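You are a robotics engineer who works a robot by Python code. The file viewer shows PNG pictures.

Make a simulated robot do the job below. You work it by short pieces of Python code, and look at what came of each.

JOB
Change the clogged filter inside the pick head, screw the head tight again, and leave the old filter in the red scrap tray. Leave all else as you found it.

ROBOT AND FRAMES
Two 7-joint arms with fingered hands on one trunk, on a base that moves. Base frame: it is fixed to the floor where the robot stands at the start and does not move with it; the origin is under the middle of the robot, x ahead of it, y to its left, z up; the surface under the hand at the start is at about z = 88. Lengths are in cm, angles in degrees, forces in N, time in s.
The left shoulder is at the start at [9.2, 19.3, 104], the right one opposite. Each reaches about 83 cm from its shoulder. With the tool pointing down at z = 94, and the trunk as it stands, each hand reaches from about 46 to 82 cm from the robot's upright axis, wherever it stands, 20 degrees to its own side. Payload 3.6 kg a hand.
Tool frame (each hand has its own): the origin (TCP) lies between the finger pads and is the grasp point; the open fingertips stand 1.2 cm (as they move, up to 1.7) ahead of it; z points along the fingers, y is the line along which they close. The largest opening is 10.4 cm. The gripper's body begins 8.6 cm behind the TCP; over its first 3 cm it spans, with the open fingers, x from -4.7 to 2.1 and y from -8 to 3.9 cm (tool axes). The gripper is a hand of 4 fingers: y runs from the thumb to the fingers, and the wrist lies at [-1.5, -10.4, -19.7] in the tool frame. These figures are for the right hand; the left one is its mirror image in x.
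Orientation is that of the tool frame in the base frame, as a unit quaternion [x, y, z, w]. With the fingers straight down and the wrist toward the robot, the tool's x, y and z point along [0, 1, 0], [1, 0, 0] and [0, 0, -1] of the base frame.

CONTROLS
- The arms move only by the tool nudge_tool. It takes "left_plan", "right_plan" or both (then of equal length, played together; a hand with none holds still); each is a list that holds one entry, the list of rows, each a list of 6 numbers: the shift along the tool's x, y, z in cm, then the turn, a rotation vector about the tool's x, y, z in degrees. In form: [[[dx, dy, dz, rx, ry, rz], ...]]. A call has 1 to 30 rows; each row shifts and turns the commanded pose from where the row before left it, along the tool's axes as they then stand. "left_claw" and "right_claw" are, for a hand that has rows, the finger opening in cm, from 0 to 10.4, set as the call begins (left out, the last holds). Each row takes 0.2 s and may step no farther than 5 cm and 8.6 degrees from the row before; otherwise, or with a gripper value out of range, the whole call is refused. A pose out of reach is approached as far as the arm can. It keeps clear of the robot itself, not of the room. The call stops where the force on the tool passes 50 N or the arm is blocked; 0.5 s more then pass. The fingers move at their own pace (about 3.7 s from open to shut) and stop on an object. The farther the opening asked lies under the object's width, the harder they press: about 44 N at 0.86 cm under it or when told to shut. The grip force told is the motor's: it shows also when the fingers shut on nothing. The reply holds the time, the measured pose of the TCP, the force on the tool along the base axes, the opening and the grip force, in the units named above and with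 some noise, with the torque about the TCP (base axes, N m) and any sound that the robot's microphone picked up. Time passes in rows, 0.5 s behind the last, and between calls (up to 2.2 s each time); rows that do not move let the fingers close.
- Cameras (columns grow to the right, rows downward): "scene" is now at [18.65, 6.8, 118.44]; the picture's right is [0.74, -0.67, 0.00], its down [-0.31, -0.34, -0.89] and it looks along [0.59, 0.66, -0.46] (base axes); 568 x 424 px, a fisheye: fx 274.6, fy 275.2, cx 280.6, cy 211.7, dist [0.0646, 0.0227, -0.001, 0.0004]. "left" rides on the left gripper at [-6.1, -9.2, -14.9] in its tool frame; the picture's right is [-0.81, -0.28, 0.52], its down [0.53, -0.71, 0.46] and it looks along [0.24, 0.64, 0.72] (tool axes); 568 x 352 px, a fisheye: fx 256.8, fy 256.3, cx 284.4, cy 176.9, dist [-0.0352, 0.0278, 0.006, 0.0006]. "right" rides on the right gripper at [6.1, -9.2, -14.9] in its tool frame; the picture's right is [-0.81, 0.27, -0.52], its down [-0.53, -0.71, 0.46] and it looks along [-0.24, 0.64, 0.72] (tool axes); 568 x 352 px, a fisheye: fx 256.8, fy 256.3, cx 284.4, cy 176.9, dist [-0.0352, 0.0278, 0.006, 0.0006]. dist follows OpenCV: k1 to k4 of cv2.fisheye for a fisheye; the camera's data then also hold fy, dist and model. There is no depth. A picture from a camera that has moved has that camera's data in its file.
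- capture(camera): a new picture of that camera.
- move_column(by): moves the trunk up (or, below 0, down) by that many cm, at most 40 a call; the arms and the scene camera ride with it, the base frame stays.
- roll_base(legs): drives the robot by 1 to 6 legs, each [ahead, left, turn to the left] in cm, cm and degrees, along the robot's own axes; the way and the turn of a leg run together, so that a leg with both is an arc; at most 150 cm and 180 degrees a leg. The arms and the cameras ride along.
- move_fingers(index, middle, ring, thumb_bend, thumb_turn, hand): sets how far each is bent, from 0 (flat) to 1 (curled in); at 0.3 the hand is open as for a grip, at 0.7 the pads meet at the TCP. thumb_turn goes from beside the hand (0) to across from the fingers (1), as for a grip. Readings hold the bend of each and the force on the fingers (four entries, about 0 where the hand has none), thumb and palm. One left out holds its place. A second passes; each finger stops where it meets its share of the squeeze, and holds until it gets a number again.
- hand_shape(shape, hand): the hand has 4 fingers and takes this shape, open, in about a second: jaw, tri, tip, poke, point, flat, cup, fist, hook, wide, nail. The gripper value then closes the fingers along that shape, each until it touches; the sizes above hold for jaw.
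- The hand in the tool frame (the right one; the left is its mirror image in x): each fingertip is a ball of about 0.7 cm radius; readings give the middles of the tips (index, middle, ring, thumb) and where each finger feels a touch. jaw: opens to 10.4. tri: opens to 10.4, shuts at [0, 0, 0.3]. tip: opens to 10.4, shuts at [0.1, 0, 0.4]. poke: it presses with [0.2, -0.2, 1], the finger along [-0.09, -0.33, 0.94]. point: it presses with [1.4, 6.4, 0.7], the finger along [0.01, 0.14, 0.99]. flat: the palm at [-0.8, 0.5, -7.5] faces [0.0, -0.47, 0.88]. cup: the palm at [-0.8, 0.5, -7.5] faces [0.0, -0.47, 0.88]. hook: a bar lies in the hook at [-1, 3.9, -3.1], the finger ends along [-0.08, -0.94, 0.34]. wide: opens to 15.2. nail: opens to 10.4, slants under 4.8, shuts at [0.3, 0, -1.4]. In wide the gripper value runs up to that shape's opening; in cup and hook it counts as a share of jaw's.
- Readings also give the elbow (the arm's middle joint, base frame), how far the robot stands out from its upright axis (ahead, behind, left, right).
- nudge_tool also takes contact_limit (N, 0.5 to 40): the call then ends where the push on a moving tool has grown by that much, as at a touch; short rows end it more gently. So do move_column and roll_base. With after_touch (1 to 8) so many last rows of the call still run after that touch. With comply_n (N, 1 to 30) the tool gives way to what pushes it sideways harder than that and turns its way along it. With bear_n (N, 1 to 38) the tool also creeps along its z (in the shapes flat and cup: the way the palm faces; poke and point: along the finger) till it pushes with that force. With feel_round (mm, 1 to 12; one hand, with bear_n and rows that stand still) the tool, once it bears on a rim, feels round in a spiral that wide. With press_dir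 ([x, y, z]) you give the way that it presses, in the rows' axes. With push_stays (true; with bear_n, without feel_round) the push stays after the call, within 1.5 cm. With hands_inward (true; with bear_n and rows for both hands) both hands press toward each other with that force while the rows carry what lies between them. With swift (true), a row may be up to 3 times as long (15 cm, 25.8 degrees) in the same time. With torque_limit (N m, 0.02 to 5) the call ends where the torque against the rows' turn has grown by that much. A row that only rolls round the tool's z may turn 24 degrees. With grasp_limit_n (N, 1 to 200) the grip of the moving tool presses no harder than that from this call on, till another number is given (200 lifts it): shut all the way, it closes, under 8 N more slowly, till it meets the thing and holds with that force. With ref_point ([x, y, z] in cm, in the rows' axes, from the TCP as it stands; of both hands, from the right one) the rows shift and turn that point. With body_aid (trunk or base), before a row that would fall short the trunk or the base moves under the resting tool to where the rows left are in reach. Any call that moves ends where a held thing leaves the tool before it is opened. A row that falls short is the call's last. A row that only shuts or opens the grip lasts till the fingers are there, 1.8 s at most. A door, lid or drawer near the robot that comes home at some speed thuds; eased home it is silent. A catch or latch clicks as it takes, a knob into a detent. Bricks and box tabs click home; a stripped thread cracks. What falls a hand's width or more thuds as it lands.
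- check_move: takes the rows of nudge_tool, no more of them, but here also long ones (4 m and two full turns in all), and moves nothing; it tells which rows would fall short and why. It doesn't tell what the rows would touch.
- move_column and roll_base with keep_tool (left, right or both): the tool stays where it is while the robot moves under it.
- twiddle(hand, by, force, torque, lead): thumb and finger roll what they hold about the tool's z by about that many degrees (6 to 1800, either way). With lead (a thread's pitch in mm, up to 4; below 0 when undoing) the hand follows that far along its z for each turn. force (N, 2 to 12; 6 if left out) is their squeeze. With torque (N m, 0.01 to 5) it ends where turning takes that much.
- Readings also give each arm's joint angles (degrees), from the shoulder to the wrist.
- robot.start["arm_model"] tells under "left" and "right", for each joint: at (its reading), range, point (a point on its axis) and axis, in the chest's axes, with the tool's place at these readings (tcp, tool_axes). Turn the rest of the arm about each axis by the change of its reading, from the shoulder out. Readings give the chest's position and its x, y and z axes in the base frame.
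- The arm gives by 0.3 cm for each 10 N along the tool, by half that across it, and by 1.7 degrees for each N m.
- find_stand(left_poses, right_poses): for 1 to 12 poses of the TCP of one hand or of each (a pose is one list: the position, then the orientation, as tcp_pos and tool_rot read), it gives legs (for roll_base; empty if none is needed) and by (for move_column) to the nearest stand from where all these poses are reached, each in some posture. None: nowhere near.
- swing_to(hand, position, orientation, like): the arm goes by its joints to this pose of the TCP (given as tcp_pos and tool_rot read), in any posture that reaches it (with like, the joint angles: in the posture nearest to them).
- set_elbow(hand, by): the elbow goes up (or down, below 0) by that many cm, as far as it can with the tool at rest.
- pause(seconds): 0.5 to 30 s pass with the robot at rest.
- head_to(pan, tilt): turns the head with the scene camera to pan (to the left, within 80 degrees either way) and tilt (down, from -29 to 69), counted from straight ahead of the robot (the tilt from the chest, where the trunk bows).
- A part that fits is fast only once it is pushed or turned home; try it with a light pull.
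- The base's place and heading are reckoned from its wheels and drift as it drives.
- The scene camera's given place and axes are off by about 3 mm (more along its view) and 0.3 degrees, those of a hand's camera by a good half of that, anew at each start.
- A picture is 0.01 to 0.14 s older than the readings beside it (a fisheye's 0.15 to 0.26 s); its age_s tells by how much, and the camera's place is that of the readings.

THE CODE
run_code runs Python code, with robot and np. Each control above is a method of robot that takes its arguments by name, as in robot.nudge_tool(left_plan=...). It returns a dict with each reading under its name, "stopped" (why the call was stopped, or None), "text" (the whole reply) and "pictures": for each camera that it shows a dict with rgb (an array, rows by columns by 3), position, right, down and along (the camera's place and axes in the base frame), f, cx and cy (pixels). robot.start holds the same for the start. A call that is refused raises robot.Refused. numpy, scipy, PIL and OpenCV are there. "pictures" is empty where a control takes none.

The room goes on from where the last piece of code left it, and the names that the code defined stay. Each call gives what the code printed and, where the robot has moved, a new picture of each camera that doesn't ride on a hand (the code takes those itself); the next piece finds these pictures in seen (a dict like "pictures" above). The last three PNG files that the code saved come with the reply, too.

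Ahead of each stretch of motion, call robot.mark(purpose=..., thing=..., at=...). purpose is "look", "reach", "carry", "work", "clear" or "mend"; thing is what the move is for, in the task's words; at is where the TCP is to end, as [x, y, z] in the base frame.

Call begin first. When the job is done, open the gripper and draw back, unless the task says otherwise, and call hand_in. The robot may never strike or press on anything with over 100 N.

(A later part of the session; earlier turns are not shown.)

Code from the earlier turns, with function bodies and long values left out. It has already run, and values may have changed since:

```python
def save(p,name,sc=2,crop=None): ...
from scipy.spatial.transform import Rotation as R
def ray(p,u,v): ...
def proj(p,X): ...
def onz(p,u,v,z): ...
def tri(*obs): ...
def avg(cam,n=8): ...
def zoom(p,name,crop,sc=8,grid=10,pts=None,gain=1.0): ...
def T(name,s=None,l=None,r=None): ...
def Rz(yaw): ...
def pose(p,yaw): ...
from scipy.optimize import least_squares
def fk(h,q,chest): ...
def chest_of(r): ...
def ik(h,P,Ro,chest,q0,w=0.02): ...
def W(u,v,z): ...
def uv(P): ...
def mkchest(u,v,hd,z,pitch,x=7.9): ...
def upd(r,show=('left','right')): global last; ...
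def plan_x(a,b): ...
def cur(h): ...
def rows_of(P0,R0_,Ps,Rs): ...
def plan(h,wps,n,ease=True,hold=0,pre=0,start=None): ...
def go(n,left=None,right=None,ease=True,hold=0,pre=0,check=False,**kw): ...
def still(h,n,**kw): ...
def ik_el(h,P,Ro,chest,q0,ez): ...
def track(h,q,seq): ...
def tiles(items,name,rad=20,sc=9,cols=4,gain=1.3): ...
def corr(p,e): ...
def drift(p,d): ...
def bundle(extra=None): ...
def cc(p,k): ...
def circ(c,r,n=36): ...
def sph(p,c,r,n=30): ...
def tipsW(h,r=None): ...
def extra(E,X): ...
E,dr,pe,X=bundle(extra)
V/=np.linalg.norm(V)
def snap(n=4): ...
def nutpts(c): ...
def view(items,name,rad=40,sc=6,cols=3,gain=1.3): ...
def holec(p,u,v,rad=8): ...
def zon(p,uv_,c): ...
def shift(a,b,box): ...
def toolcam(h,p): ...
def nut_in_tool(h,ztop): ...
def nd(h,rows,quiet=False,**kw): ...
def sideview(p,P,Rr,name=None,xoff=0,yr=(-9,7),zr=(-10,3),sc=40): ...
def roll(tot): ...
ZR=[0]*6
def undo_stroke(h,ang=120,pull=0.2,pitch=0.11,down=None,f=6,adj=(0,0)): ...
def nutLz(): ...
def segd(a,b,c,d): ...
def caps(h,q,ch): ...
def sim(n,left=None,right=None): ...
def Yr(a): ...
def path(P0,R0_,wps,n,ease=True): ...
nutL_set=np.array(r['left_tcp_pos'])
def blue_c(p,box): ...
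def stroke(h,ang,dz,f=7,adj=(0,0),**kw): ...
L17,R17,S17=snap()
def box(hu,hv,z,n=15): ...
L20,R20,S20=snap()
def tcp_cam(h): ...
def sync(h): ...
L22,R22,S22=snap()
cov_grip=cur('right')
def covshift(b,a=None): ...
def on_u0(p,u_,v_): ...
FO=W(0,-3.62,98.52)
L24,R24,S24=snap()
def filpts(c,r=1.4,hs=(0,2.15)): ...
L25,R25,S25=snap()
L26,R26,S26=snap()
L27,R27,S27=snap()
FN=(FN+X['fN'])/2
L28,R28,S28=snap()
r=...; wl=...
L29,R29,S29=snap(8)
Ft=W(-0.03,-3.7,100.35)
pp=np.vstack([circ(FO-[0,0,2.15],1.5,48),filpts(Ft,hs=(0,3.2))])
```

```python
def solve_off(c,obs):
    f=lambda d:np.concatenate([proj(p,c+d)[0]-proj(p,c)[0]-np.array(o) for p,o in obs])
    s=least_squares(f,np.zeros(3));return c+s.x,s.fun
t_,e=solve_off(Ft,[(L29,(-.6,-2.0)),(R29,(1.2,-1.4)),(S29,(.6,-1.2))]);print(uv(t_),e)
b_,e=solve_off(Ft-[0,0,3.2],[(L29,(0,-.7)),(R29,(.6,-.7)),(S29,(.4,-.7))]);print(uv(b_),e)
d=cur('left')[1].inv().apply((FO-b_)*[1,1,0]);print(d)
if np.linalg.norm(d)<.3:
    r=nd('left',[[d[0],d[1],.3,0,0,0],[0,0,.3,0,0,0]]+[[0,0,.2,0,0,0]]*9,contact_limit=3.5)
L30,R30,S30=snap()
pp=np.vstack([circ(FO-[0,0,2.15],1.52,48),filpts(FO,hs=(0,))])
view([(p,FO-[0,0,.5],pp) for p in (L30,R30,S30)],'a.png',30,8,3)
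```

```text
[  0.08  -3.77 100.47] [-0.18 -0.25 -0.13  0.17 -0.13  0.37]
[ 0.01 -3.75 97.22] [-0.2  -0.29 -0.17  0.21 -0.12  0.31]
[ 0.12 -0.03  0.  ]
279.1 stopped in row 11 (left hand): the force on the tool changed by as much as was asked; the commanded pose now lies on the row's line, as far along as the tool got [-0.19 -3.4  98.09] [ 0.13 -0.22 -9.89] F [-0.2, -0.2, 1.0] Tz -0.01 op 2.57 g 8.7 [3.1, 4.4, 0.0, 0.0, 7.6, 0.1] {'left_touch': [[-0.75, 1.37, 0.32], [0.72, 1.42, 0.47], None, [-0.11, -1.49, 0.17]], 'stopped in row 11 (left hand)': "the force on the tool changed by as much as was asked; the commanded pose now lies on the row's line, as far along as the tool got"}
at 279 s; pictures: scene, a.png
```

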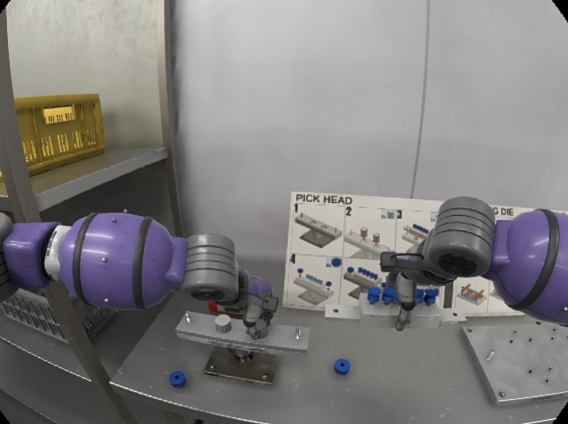

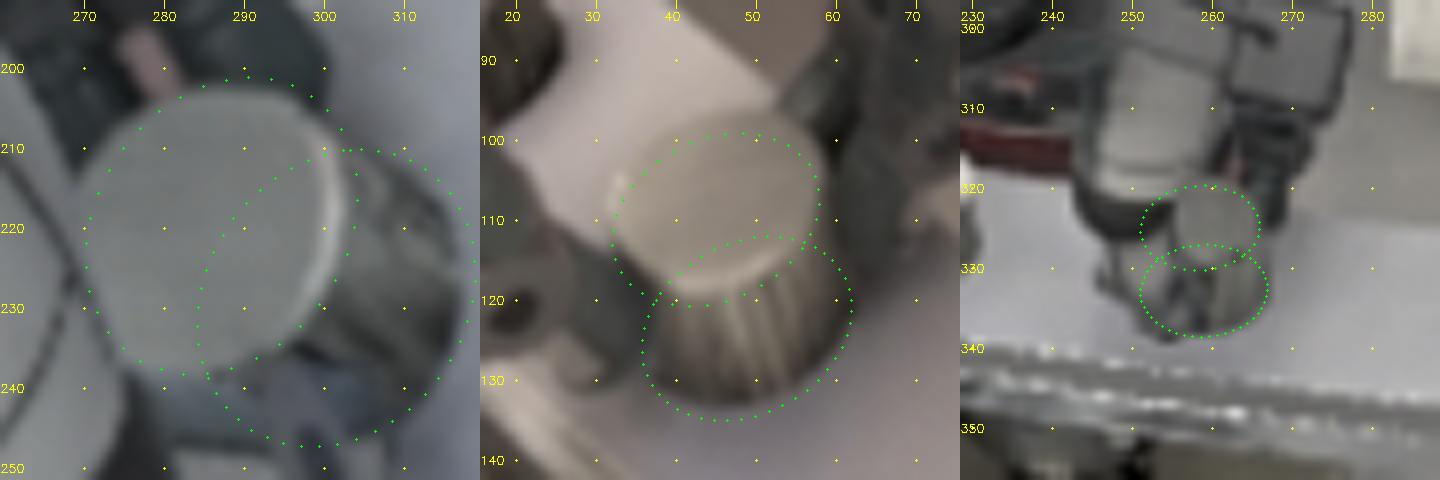

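```python
robot.mark(purpose='clear',thing='new filter',at=list(W(-12.5,14,101)))
nd('left',[ZR],claw=4.3)
wl=[(W(-0.1,-3.55,102),Yr(-10)),(W(-4,2,104),Yr(-7)),(W(-12.5,14,101.5),Yr(0))]
wr=[(W(0,-27,104.5),Yr(0)),(W(0,-12,104),Yr(0))]
sim(16,left=wl,right=wr)
r=go(16,left=wl,right=wr)
L31,R31,S31=snap()
pp=np.vstack([circ(FO-[0,0,2.15],1.52,48),filpts(FO,hs=(0,)),circ(W(0,3.62,96.37),1.52,48),filpts(W(0,3.62,98.52),hs=(0,))])
view([(p,W(0,0,98),pp) for p in (L31,S31)],'a.png',50,7,2)
```

```text
280.5 None [-0.2  -3.42 98.04] [ 0.13 -0.22 -9.89] F [0.4, 0.1, 0.0] Tz 0.01 op 4.27 g 0.0 [0.0, 0.0, 0.0, 0.0, 0.0, 0.1] {'left_mean force': [0.27, -0.03, 0.76]}
left end q [ 132.   91. -106.  139.   61.  -68.   54.] max err 0.0 elbow [-44.12  35.22 120.6 ]
right end q [ 116.   17.  -86.  100. -125.   89.  -99.] max err 0.0 elbow [-17.33 -41.53 121.54]
post [5.7 5.8 5.9 6.  6.3 6.9 6.6 6.8 7.3 7.9 8.4 8.8 9.2 9.5 8.9 8.5]
arms (np.float64(6.4959627921899346), 'cam', 'cam', 4)
t 284.1 stopped: None
   right_touch : [[0.56, 2.84, 0.39], [-1.14, 2.79, 0.36], [-2.76, 2.81, 0.09], [0.02, -2.77, 0.37]]
   left joints allow a turn about the tool's z of : [220.0, -110.0]
   right joints allow a turn about the tool's z of : [100.0, -50.0]
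   stops so far : 2
  left pos [ 31.64  52.69 101.65] uv [-12.57  13.97 101.65] rot [-0.09 -0.07 12.75] F [-0.4, -0.5, 0.1] T [-0.01, -0.02, -0.02] open 4.29 grip 0.1
     ff [0.0, 0.1, 0.0, 0.0, 0.0, 0.0] tips [[-0.93, 2.76, 0.45], [0.93, 2.91, 0.4], [2.56, -0.66, -5.44], [0.03, -2.87, 0.32]] q [128.1, 91.3, -102.6, 138.8, 61.3, -67.3, 54.5] elbow [-44.29  35.21 120.77]
  right pos [ 49.48  30.16 103.9 ] uv [ -0.17 -11.96 103.9 ] rot [-0.18 -0.14 13.07] F [-0.1, 0.2, -1.8] T [0.0, -0.01, -0.03] open 4.66 grip 20.3
     ff [11.3, 4.5, 3.7, 0.0, 19.3, 0.0] tips [[0.62, 3.15, 0.37], [-1.11, 3.29, 0.39], [-2.78, 3.22, 0.08], [-0.06, -3.28, 0.22]] q [115.1, 17.3, -86.0, 100.6, -125.2, 88.6, -98.9] elbow [-17.21 -41.67 121.5 ]
at 284 s; pictures: scene, a.png
```

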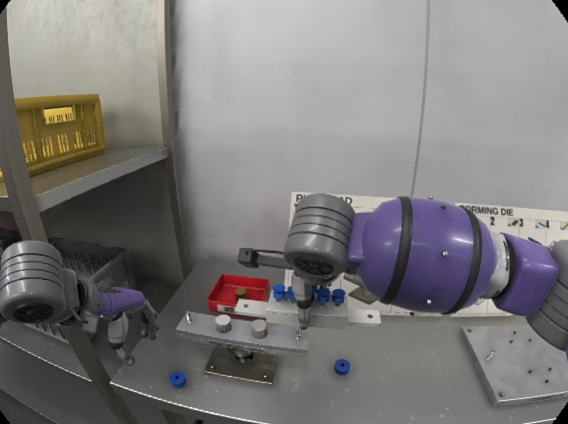

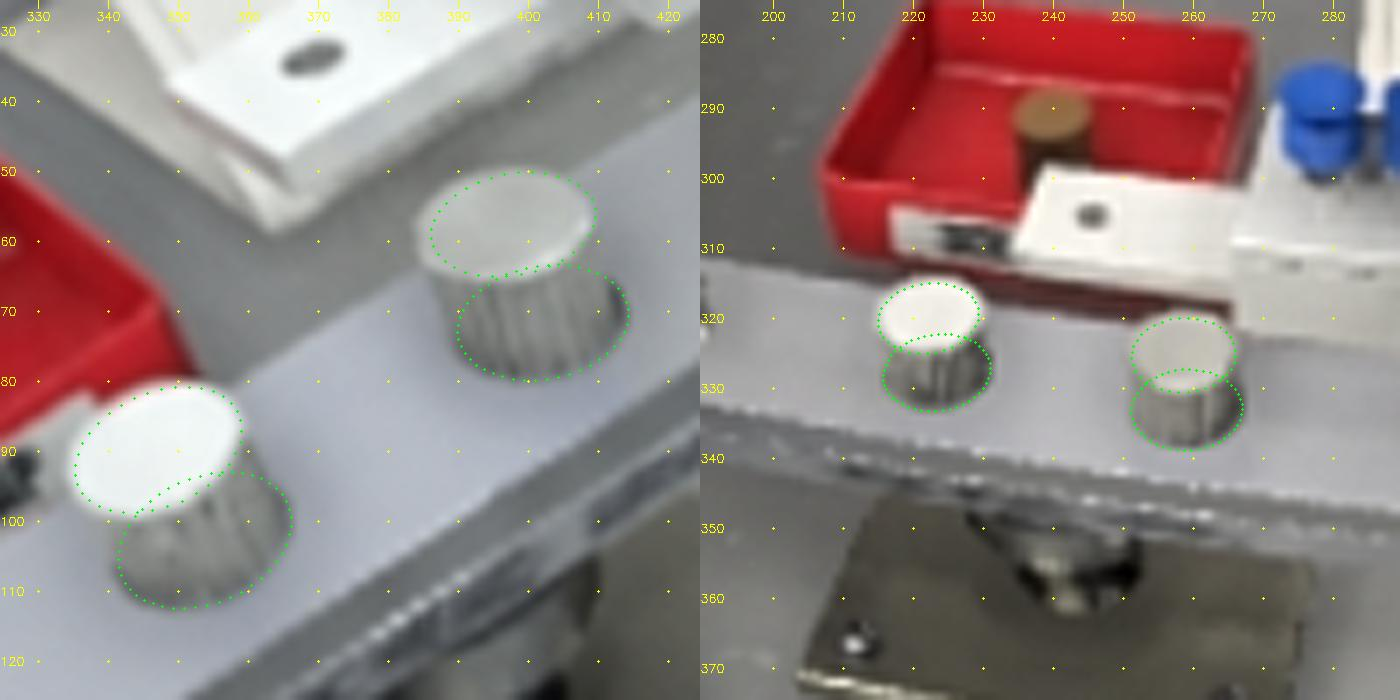

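```python
robot.mark(purpose='carry',thing='cover of the pick head',at=list(cov_grip[0]))
wr=[(W(-0.08,-1,103.3),Yr(0)),(W(-0.08,0.4,101.6),Yr(0))]
sim(10,right=wr)
r=go(10,right=wr,hold=2)
L32,R32,S32=snap(8)
def covpts(dz):
    return np.vstack([circ(W(0,s*11,97.2+dz),.45,16) for s in(1,-1)]+[[W(a*1.9,s*12.6,97.2+dz-b)] for a in(1,-1) for s in(1,-1) for b in(0,.8)])
studs=np.vstack([circ(W(0,s*11,z),.3,8) for s in(-1,1) for z in (96.37,99)])
view([(p,W(0,s*11,99),np.vstack([covpts(3.7),studs])) for s in(1,-1) for p in (L32,R32,S32)],'a.png',35,7,3)
view([(p,W(0,s*11,98),np.vstack([covpts(0),studs])) for s in(1,-1) for p in (L22,R22,S22)],'b.png',35,7,3)
```

```text
right end q [ 114.   -5.  -88.   79. -128.   87.  -97.] max err 0.0 elbow [-16.97 -29.31 120.56]
post [8.6 8.6 8.6 8.6 8.6 8.6 8.6 8.6 8.6 8.6]
arms (np.float64(5.158191599194207), 'wrist', 'cam', 9)
t 286.6 stopped: None
   left_mean force : [-0.08, -0.21, 0.06]
   right_mean force : [0.3, 0.14, -1.72]
   right_touch : [[0.64, 2.84, 0.42], [-1.08, 2.76, 0.4], [-2.82, 2.76, 0.07], [0.02, -2.77, 0.25]]
   right joints allow a turn about the tool's z of : [40.0, -60.0]
   stops so far : 2
  right pos [ 46.97  42.06 101.76] uv [  0.02   0.2  101.76] rot [ 0.18  0.14 12.34] F [0.1, -0.8, -1.9] T [0.01, -0.03, -0.02] open 4.66 grip 19.9
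     ff [11.3, 4.3, 3.6, 0.0, 19.3, 0.0] tips [[0.62, 3.15, 0.37], [-1.11, 3.29, 0.39], [-2.78, 3.22, 0.08], [-0.06, -3.28, 0.22]] q [114.2, -4.9, -88.6, 78.9, -127.1, 86.8, -96.3] elbow [-17.04 -29.65 120.78]
at 287 s; pictures: scene, a.png, b.png
```

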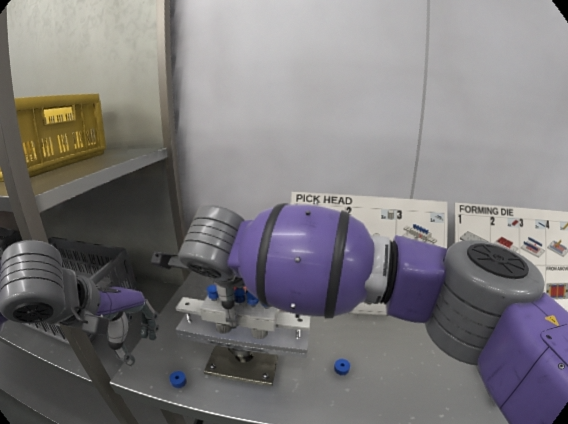

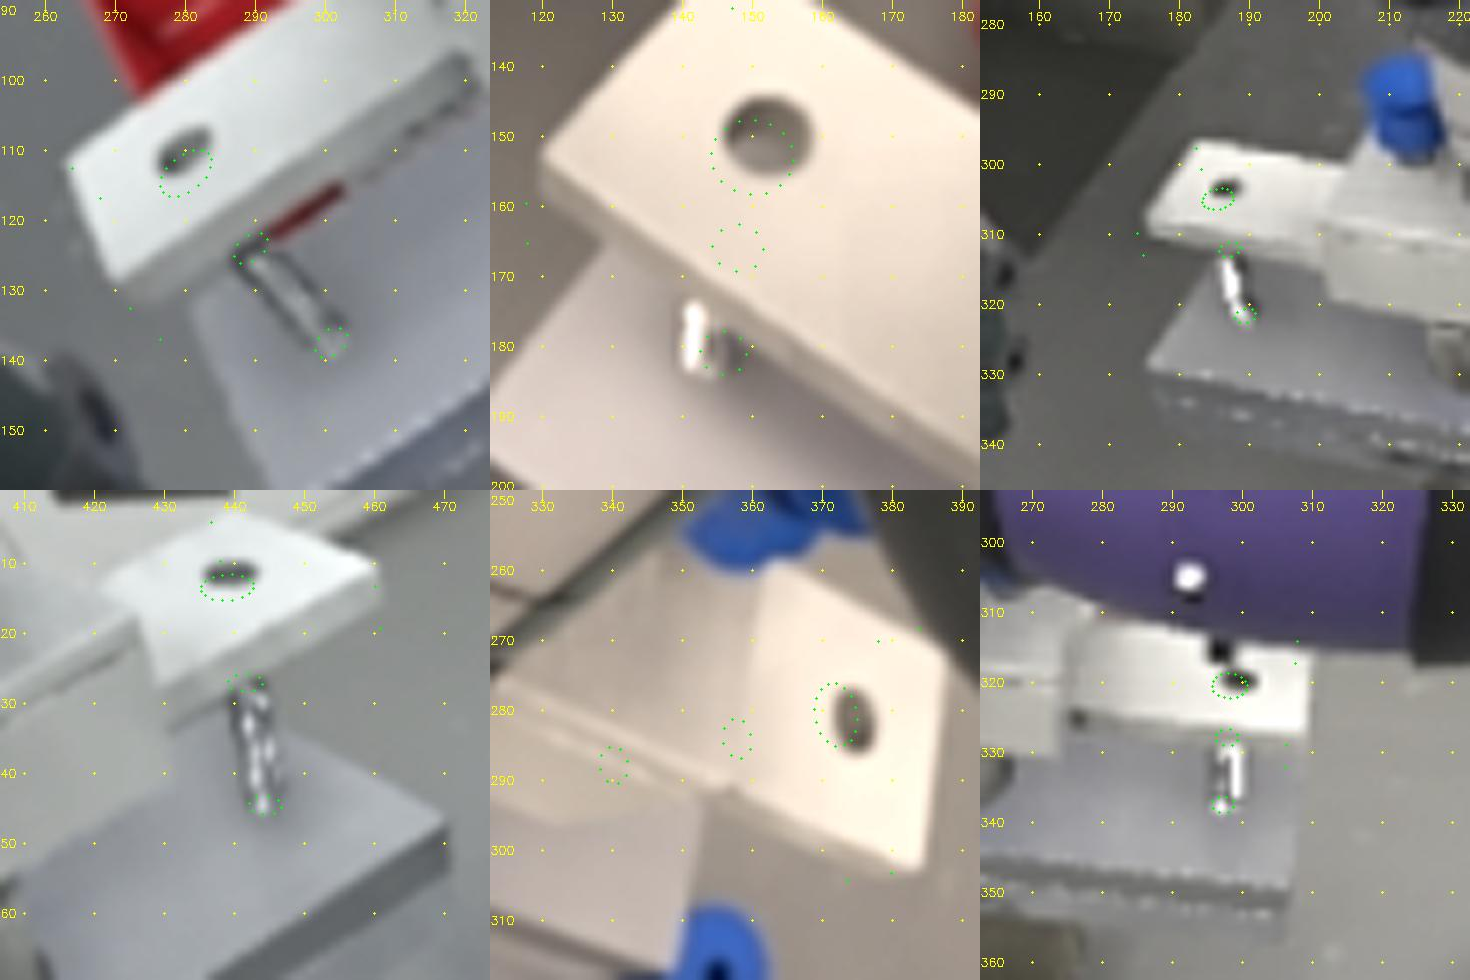

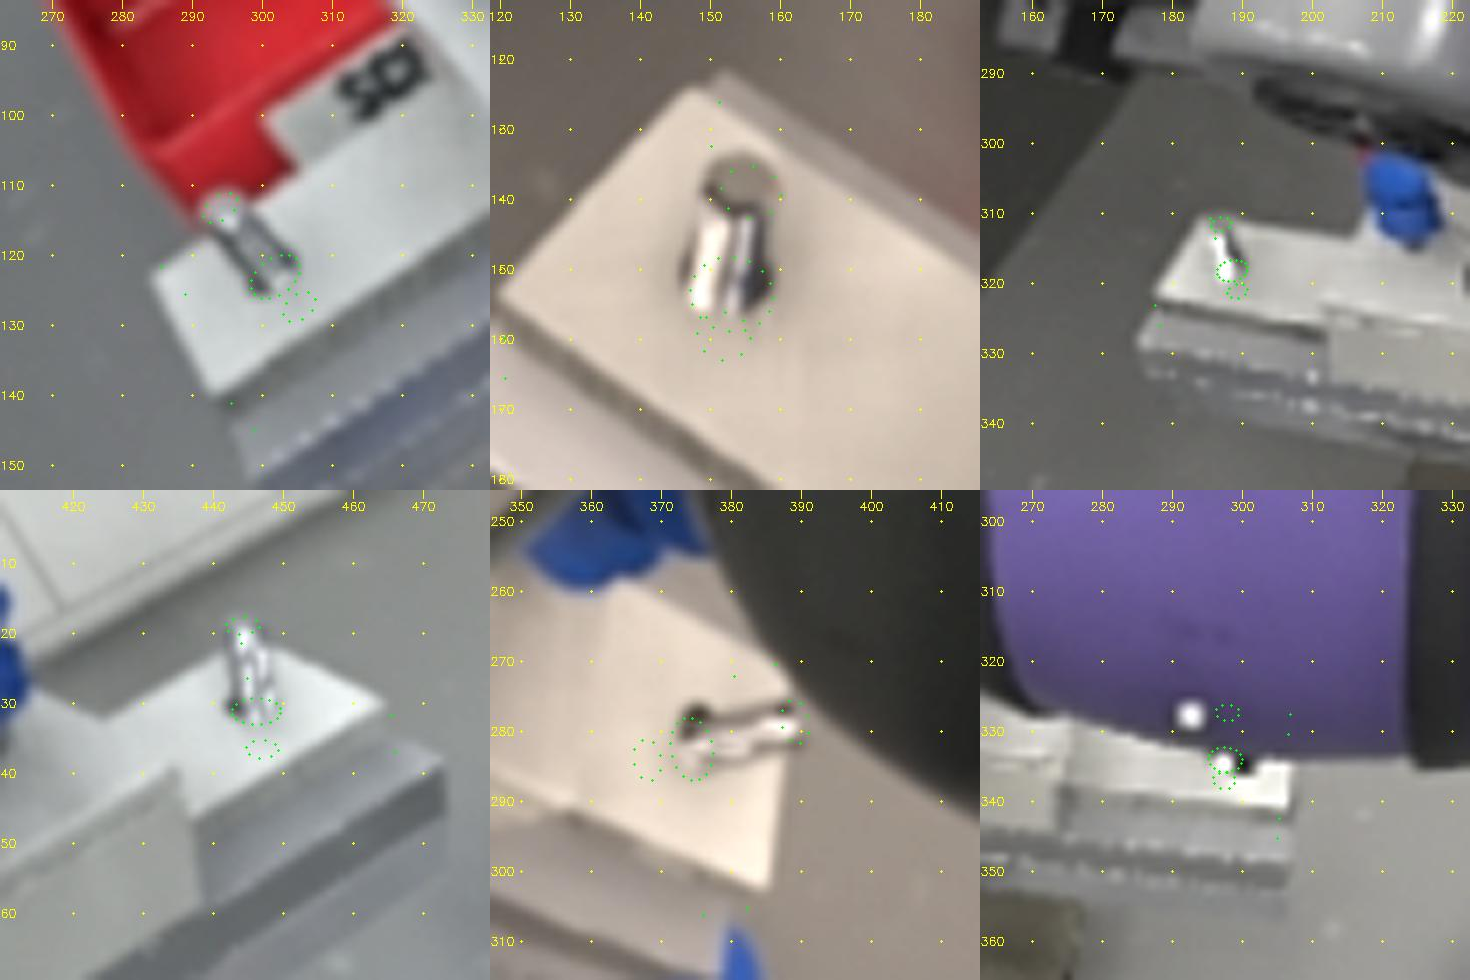

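```python
ST={k:X[k] for k in('barNL','barNR','plL','plR','card','speck')};ST['sL']=W(0,11,99);ST['sR']=W(0,-11,99)
for p,nm in ((L32,'a.png'),(R32,'b.png'),(S32,'c.png')):
    q={id(L32):L31,id(S32):S31}.get(id(p))
    it=[(p,c,c[None]) for k,c in ST.items() if k[0]!='s' or k=='speck']
    if q is not None:
        it+=[(q,W(0,s*11,97.7),studs) for s in(1,-1)]
        print(shift(q,p,(350,150,440,200) if p is L32 else (160,360,290,395)))
    it+=[(p,W(0,s*11,101),W(0,s*11,101)[None]) for s in(1,-1)]+[(p,W(0,s*11,97.7),studs) for s in(1,-1)]
    view(it,nm,12,14,4,1.1)
    print({k:proj(p,c)[0] for k,c in ST.items()})
```

```text
[ 0.15 -0.4 ]
{'barNL': array([294.29, 162.41]), 'barNR': array([470.74,  47.5 ]), 'plL': array([372.33, 184.38]), 'plR': array([456.97, 126.06]), 'card': array([363.65,  58.56]), 'speck': array([395.07,  56.84]), 'sL': array([289.33, 123.93]), 'sR': array([441.56,  27.05])}
{'barNL': array([110.33, 193.15]), 'barNR': array([348.04, 316.32]), 'plL': array([148.79, 274.43]), 'plR': array([259.81, 326.74]), 'card': array([297.78, 179.38]), 'speck': array([313.55, 213.94]), 'sL': array([147.93, 165.94]), 'sR': array([357.81, 284.03])}
[-0.02  0.1 ]
{'barNL': array([175.04, 329.15]), 'barNR': array([306.7 , 350.01]), 'plL': array([203.39, 371.4 ]), 'plR': array([271.26, 383.5 ]), 'card': array([281.99, 306.76]), 'speck': array([298.3 , 320.42]), 'sL': array([187.21, 312.17]), 'sR': array([297.79, 327.86])}
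at 287 s; pictures: a.png, b.png, c.png
```

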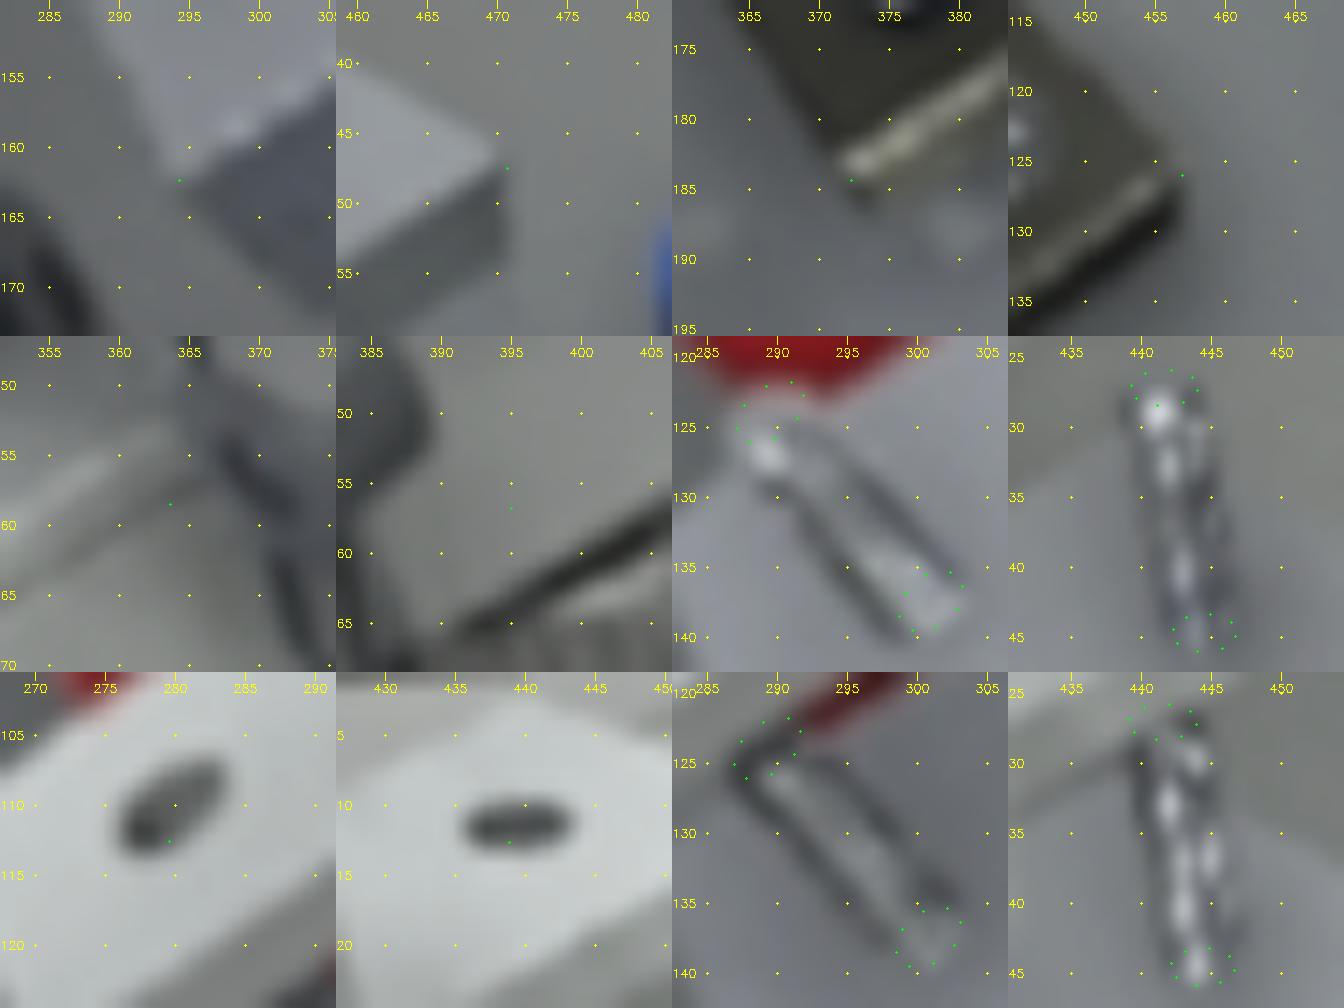

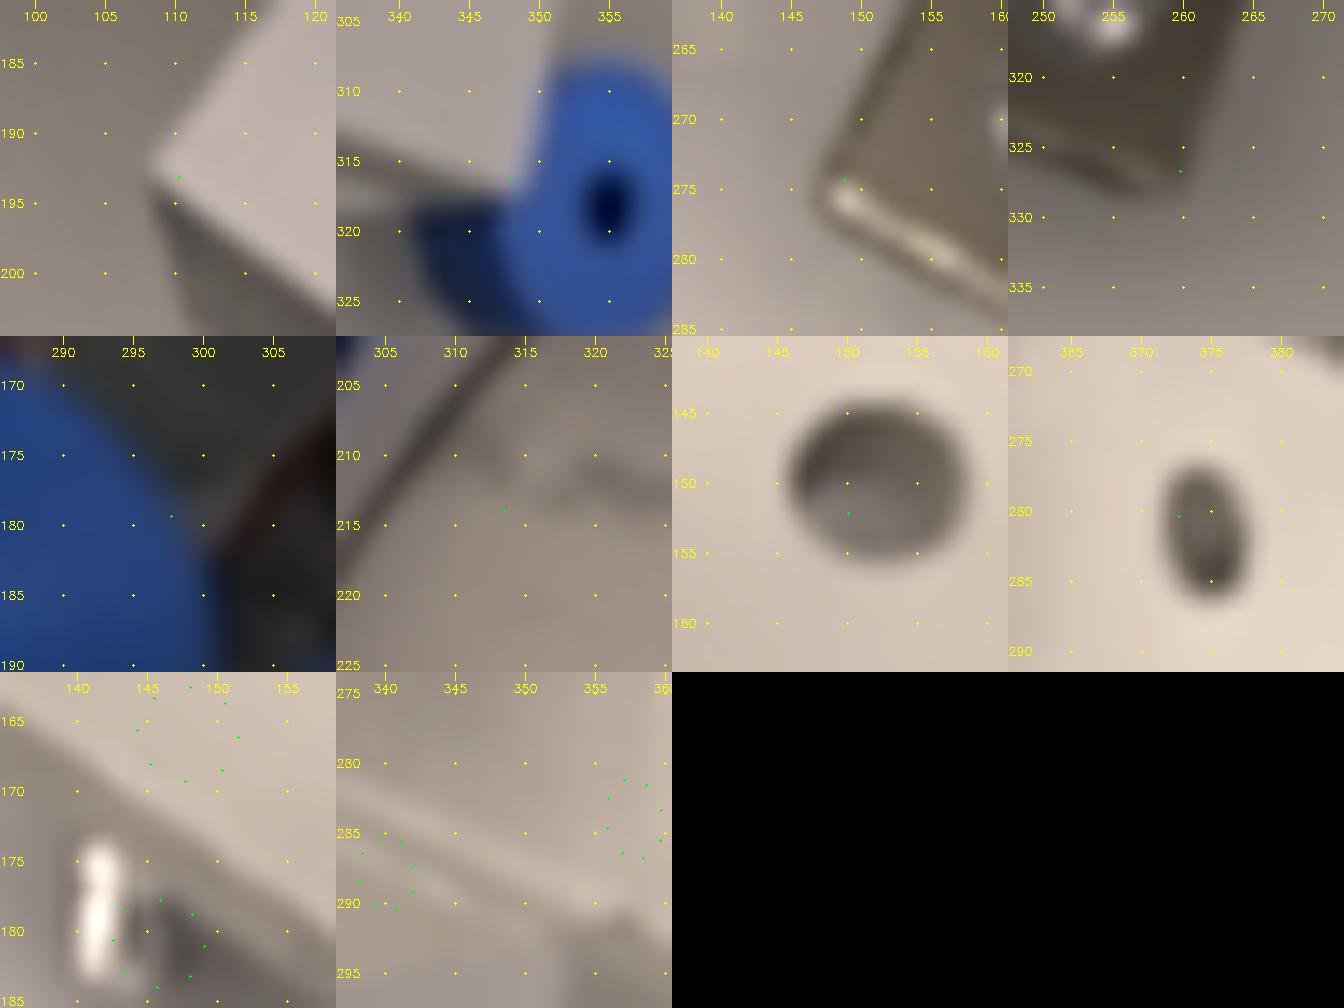

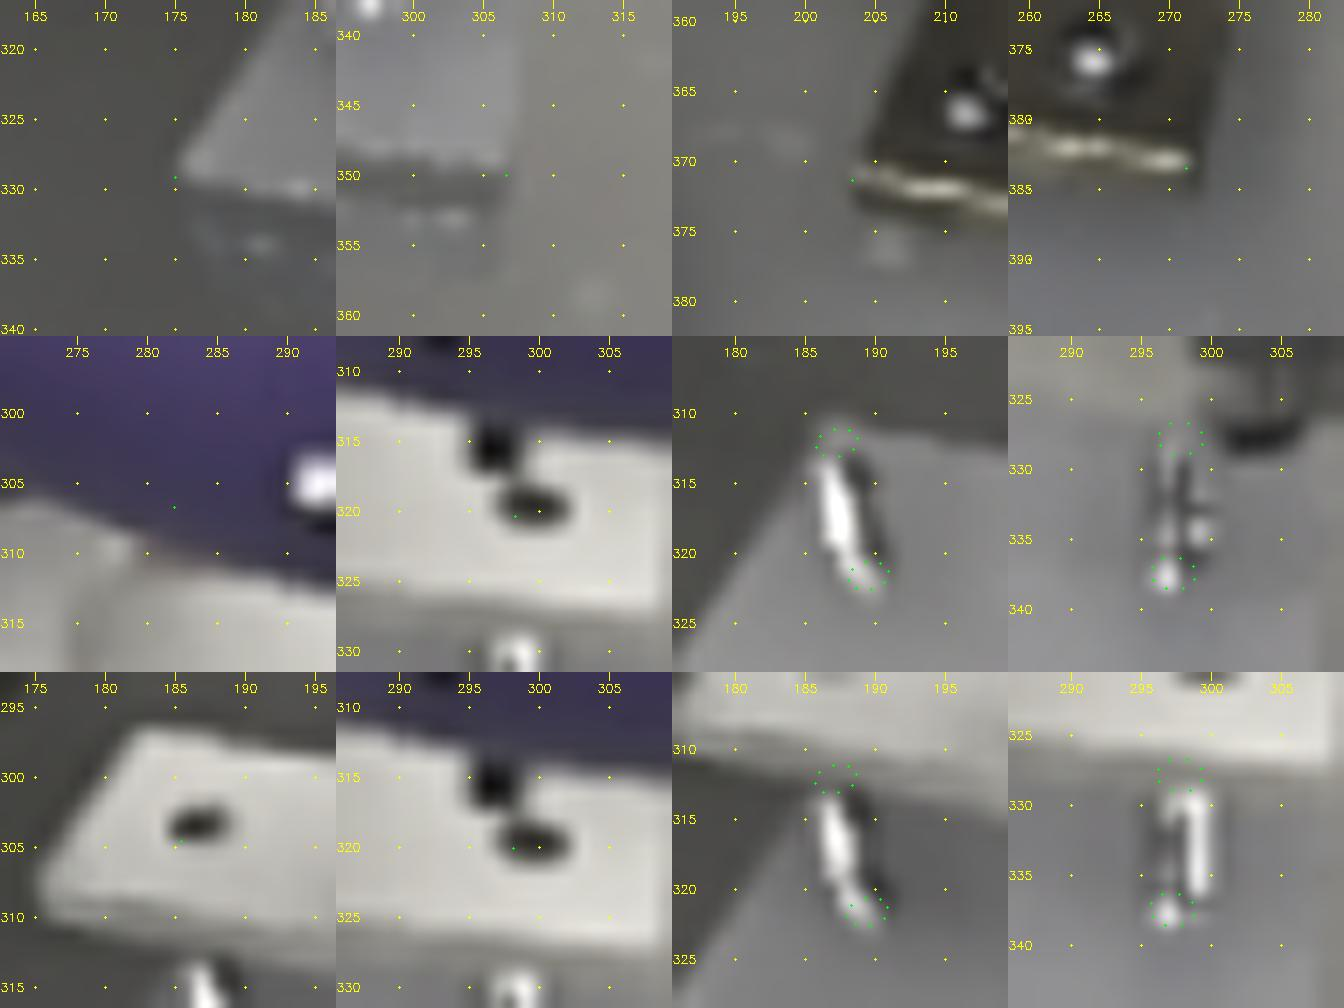

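```python
hl,e1=tri((L32,280.0,109.9),(R32,153.5,149.4),(S32,186.4,303.4));hr,e2=tri((L32,439.0,11.4),(R32,374.1,280.6),(S32,299.1,319.7))
print(uv(hl),e1,uv(hr),e2,np.linalg.norm(hl-hr))
def cover_fix(hl,hr,ztarget):
    P,Rr=cur('right');m=(hl+hr)/2;a=(hl-hr)/np.linalg.norm(hl-hr);ax=np.cross(a,V);dR=R.from_rotvec(ax)
    return W(0,0,ztarget)+dR.apply(P-m),dR*Rr
Pn,Rn=cover_fix(hl,hr,100.15);print(uv(Pn),(Rn*Yr(0).inv()).as_euler('xyz',degrees=True),uv(cov_grip[0]),(cov_grip[1]*Yr(0).inv()).as_euler('xyz',degrees=True))
```

```text
[  0.26  10.86 101.11] [0.06 0.04 0.02] [  0.04 -11.14 101.08] [0.04 0.04 0.02] 22.00259114001894
[ -0.13   0.34 100.81] [0.06 0.16 0.08] [-0.18  0.42 97.85] [0.48 0.05 0.17]
at 287 s; pictures: none, as the robot has not moved
```

```python
def darkc(p,u,v,ru,rv):
    for i in range(3):
        u0=int(round(u));v0=int(round(v));im=p['rgb'][v0-rv:v0+rv+1,u0-ru:u0+ru+1].astype(float).mean(2);yy,xx=np.mgrid[-rv:rv+1,-ru:ru+1];rr=np.hypot(xx/ru,yy/rv)
        bg=np.median(im[(rr>.8)&(rr<=1)]);w=np.clip((bg-im)/bg-0.1,0,0.15)*(rr<=1);u,v=u0+(w*xx).sum()/w.sum(),v0+(w*yy).sum()/w.sum()
    return np.array([u,v])
r=go(3,right=[(Pn,Rn)],hold=2)
L33,R33,S33=snap(8)
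sL=shift(L32,L33,(350,150,440,200));sS=shift(S32,S33,(160,360,290,395));print(sL,sS)
out=[]
for s,rl,rs in((1,(-.2,.3),(.3,0)),(-1,(.5,0),(.3,0))):
    c=W(0,s*11,100.15);a=darkc(L33,*proj(L32,c)[0],7,5);b=darkc(S33,*proj(S32,c)[0],4,3);print(a,b)
    x,e=tri((L32,*(a-sL-rl)),(S32,*(b-sS-rs)));print(uv(x),e);out.append(x)
view([(p,W(0,s*11,99),np.vstack([covpts(2.95),studs])) for s in(1,-1) for p in (L33,R33,S33)],'a.png',24,10,3,1.1)
```

```text
t 287.7 stopped: None
   left_mean force : [-0.1, -0.63, -0.09]
   right_mean force : [-0.14, -0.29, -1.96]
   right_touch : [[0.54, 2.82, 0.44], [-1.09, 2.7, 0.47], [-2.79, 2.86, 0.12], [0.04, -2.79, 0.29]]
   right joints allow a turn about the tool's z of : [40.0, -60.0]
   stops so far : 2
  right pos [ 46.79  42.25 100.78] uv [ -0.11   0.43 100.78] rot [ 0.25  0.05 12.91] F [1.4, 0.3, -2.4] T [0.0, 0.01, 0.01] open 4.66 grip 20.2
     ff [11.2, 4.5, 3.6, 0.0, 19.3, 0.0] tips [[0.62, 3.15, 0.37], [-1.11, 3.29, 0.39], [-2.78, 3.22, 0.08], [-0.06, -3.28, 0.22]] q [113.3, -5.2, -89.4, 78.9, -127.9, 85.8, -95.9] elbow [-17.19 -29.48 120.71]
[ 0.04 -0.02] [-0.09  0.01]
[283.51 118.49] [186.07 307.81]
[ -0.01  11.07 100.13] [0.03 0.03]
[439.94  19.71] [296.91 321.71]
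[  0.04 -10.76 100.28] [0.18 0.18]
at 288 s; pictures: scene, a.png
```

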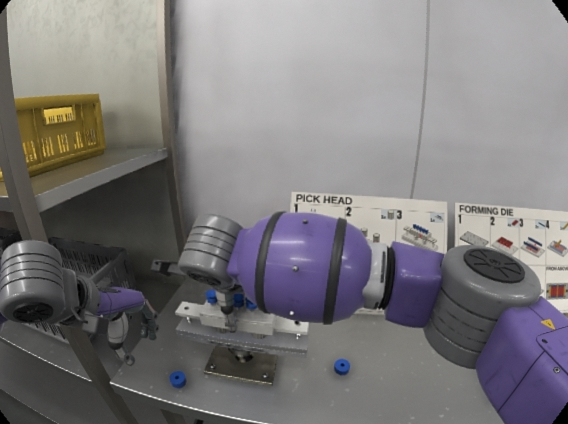

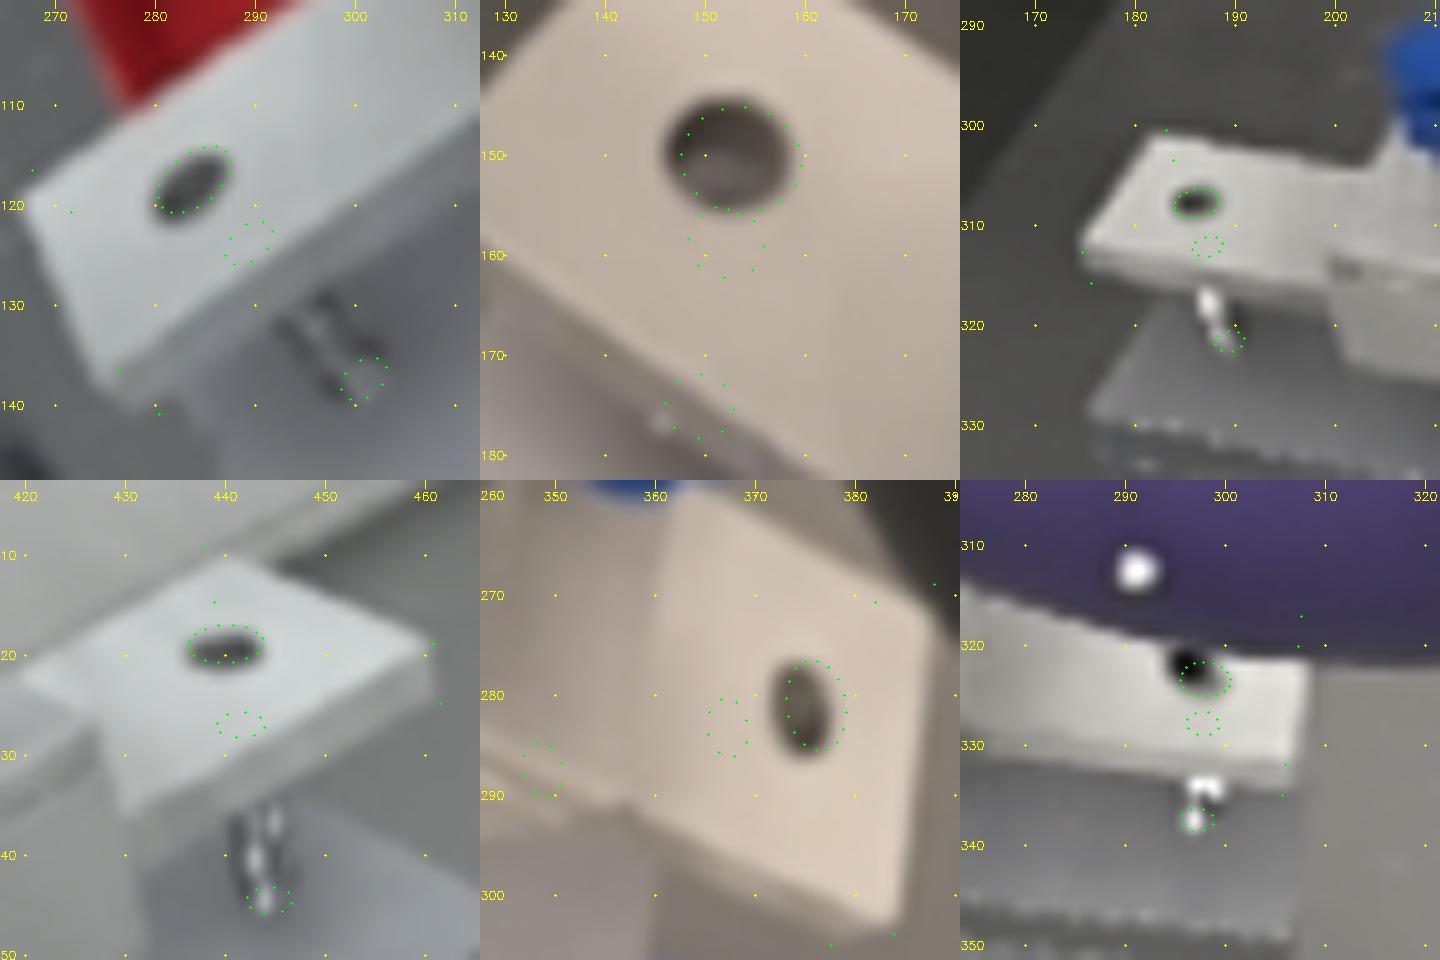

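```python
r=nd('right',[[-.05,0,.15,0,0,0]]+[[0,0,.15,0,0,0]]*5+[[0,0,.25,0,0,0]]*7+[[0,0,.15,0,0,0]]*4,contact_limit=4)
print(r['right_wrist_torque'])
L34,R34,S34=snap()
zoom(L34,'a.png',(250,0,490,175),5,10,pts=np.vstack([box(2.65,6.8,99.26),box(2.65,6.8,96.4)]))
zoom(R34,'b.png',(100,110,400,340),4,10)
```

```text
291.6 stopped in row 17 (right hand): the force on the tool changed by as much as was asked; the commanded pose now lies on the row's line, as far along as the tool got [ 0.    0.52 97.8 ] [0.23 0.11 0.1 ] F [-0.6, 0.1, 1.1] Tz 0.0 op 4.72 g 20.8 [11.3, 4.8, 3.6, 0.0, 20.0, 0.0] {'right_touch': [[0.59, 2.88, 0.36], [-1.05, 2.82, 0.45], [-2.82, 2.76, 0.04], [0.02, -2.83, 0.3]], 'stopped in row 17 (right hand)': "the force on the tool changed by as much as was asked; the commanded pose now lies on the row's line, as far along as the tool got"}
[0.01, -0.05, 0.0]
at 292 s; pictures: scene, a.png, b.png
```

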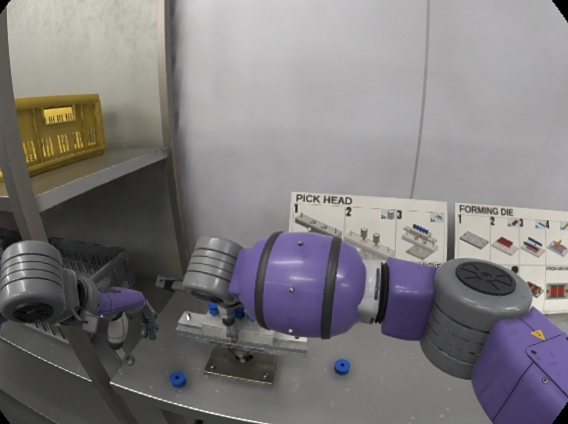

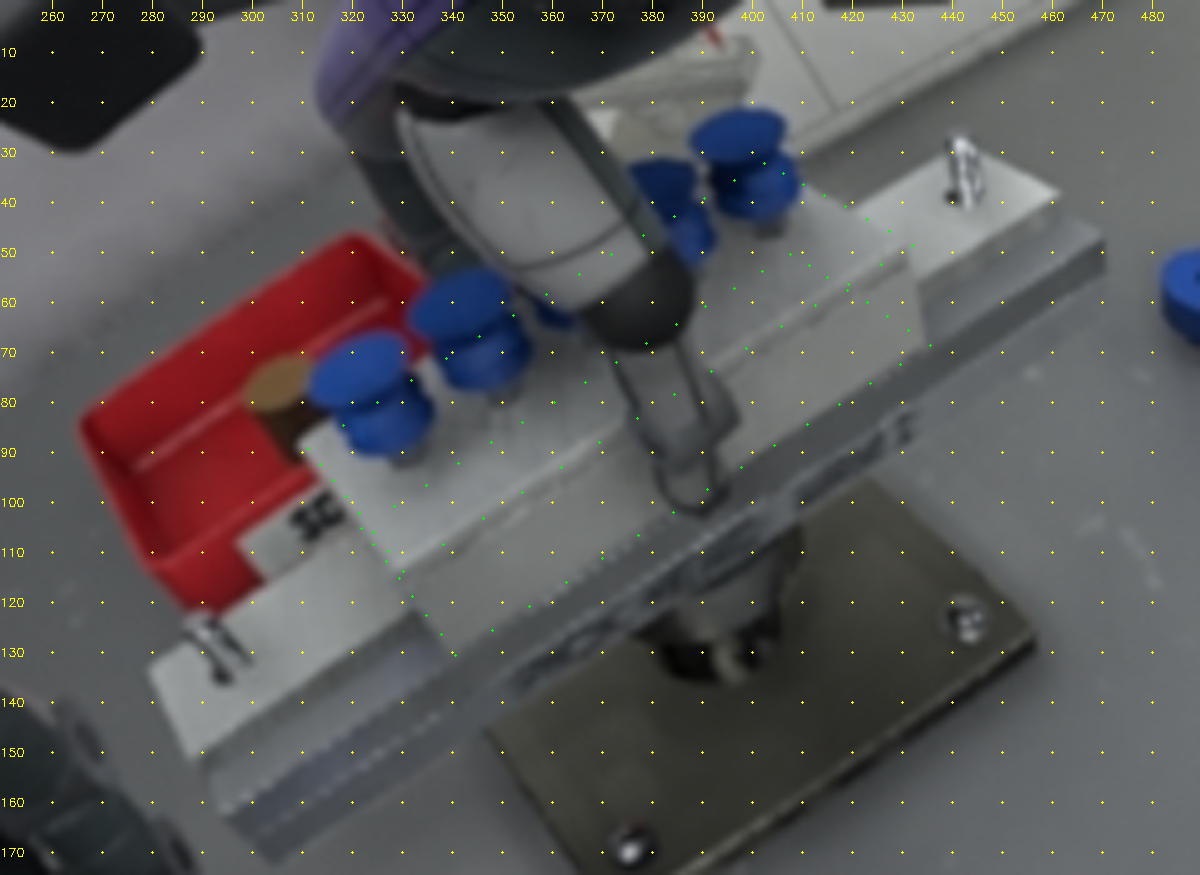

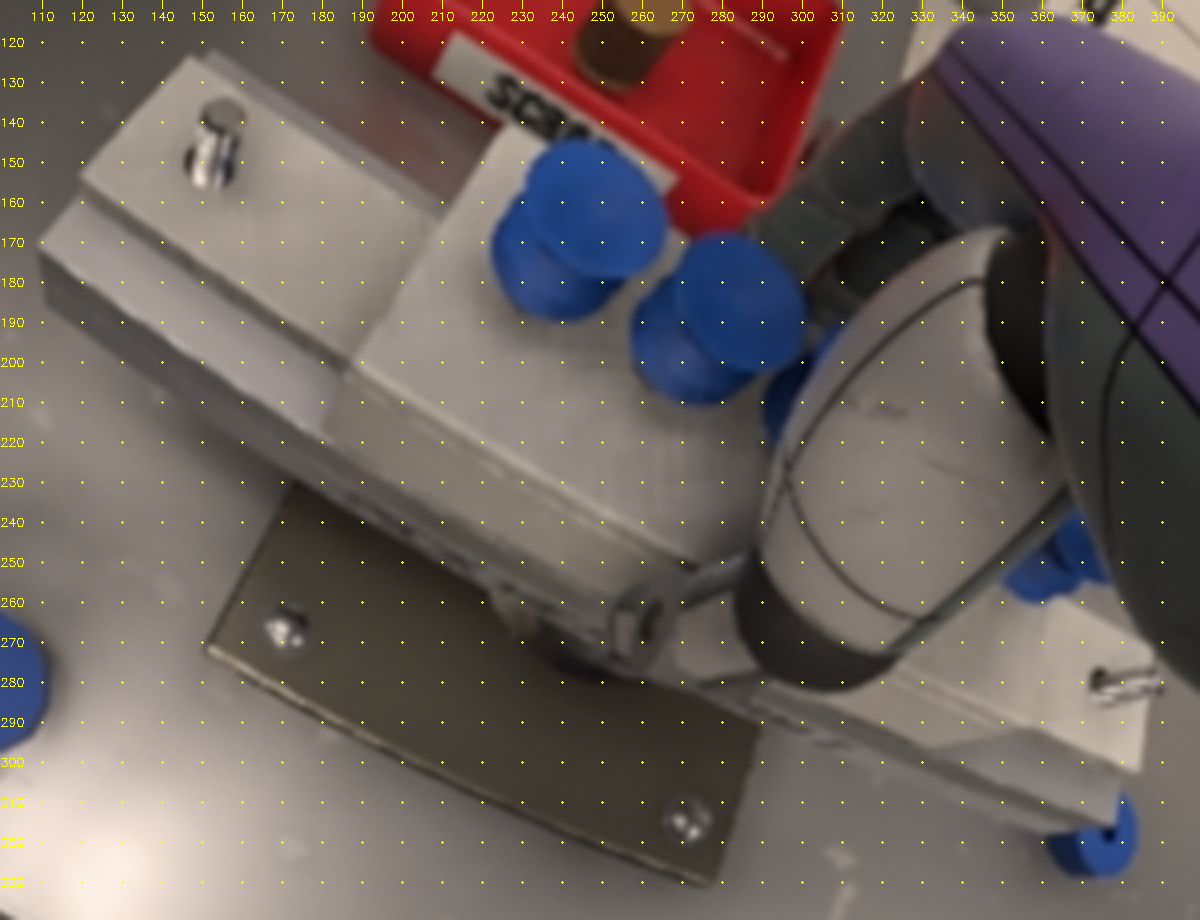

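```python
def hc(p,c,rad): 
    g=proj(p,c)[0]
    for i in range(3):g=holec(p,*g,rad)
    return (p,*g)
cL=nutL_set+[0,0,.5];cR=W(-0.8,-20.3,90.15)
NL,e=tri(hc(L31,cL,7),hc(S31,cL,4),hc(R17,cL,7),hc(L17,cL,7),hc(R20,cL,7));print(uv(NL),e)
NR,e=tri(hc(R29,cR,7),hc(S31,cR,4),hc(L24,cR,7),hc(R17,cR,6));print(uv(NR),e)
robot.mark(purpose='clear',thing='cover of the pick head',at=list(W(0,0.4,104.5)))
nd('right',[ZR],claw=6.9)
robot.mark(purpose='reach',thing='thumb nuts on the bench',at=list(NR-[0,0,.28]))
wr=[(W(0,0.3,103.8),Yr(0)),(W(-.3,-8,105),Yr(0)),(W(-.8,-19,102),Yr(0)),(W(-.8,-20.2,98),Yr(0))]
wl=[(W(-12,13.5,100.5),Yr(0)),(W(-9.8,11.2,96.5),Yr(0))]
sim(14,left=wl,right=wr)
go(14,left=wl,right=wr)
upd(robot.hand_shape(shape='tri',hand='right'),[])
L35,R35,S35=snap()
view([(p,c-[0,0,.5],nutpts(c)) for p,c in ((L35,NL),(S35,NL),(R35,NR),(S35,NR))],'a.png',25,7,4,1.2)
```

```text
[-9.53 10.96 90.24] [0.04 0.05 0.06 0.03 0.06]
[ -0.66 -20.21  90.13] [0.13 0.07 0.02 0.13]
292.8 None [ 0.    0.52 97.78] [0.3 0.2 0.1] F [-0.1, 0.1, -0.2] Tz 0.0 op 7.02 g 0.0 [0.0, 0.0, 0.0, 0.0, 0.0, 0.0] {'right_mean force': [0.05, 0.13, 0.12]}
left end q [ 122.   81. -108.  135.   49.  -63.   66.] max err 0.0 elbow [-38.95  34.29 120.87]
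right end q [ 110.   32.  -90.  111. -131.   82.  -99.] max err 0.0 elbow [-20.31 -49.18 118.49]
post [8.6 8.7 8.8 8.9 9.  9.2 9.4 9.3 9.1 8.9 8.8 8.7 8.6 8.6]
arms (np.float64(4.350756243241459), 'hand', 'cam', 0)
t 296.1 stopped: None
   left joints allow a turn about the tool's z of : [220.0, -110.0]
   right joints allow a turn about the tool's z of : [300.0, -50.0]
   stops so far : 2
  left pos [34.86 50.69 96.47] uv [-9.87 11.3  96.47] rot [-0.09 -0.07 12.75] F [0.1, -0.2, 0.4] T [-0.03, 0.03, -0.03] open 4.29 grip 0.0
     ff [0.0, 0.1, 0.0, 0.0, 0.0, 0.0] tips [[-0.93, 2.76, 0.45], [0.93, 2.91, 0.4], [2.56, -0.66, -5.44], [0.03, -2.87, 0.32]] q [120.0, 81.7, -106.8, 134.6, 49.0, -62.2, 65.4] elbow [-39.25  34.34 121.21]
  right pos [50.66 21.61 98.25] uv [ -0.91 -20.56  98.25] rot [-0.14  0.18 12.91] F [0.6, 1.0, 0.2] T [0.02, -0.01, -0.01] open 7.0 grip 0.1
     ff [0.1, 0.0, 0.1, 0.1, 0.0, 0.1] tips [[0.63, 4.21, 0.42], [-1.04, 4.23, 0.44], [-2.81, 4.23, 0.17], [-0.03, -4.35, 0.27]] q [110.6, 32.3, -91.1, 111.0, -130.5, 81.3, -99.2] elbow [-20.2  -49.19 118.74]
t 297.0 stopped: None
   stops so far : 2
at 297 s; pictures: scene, a.png
```

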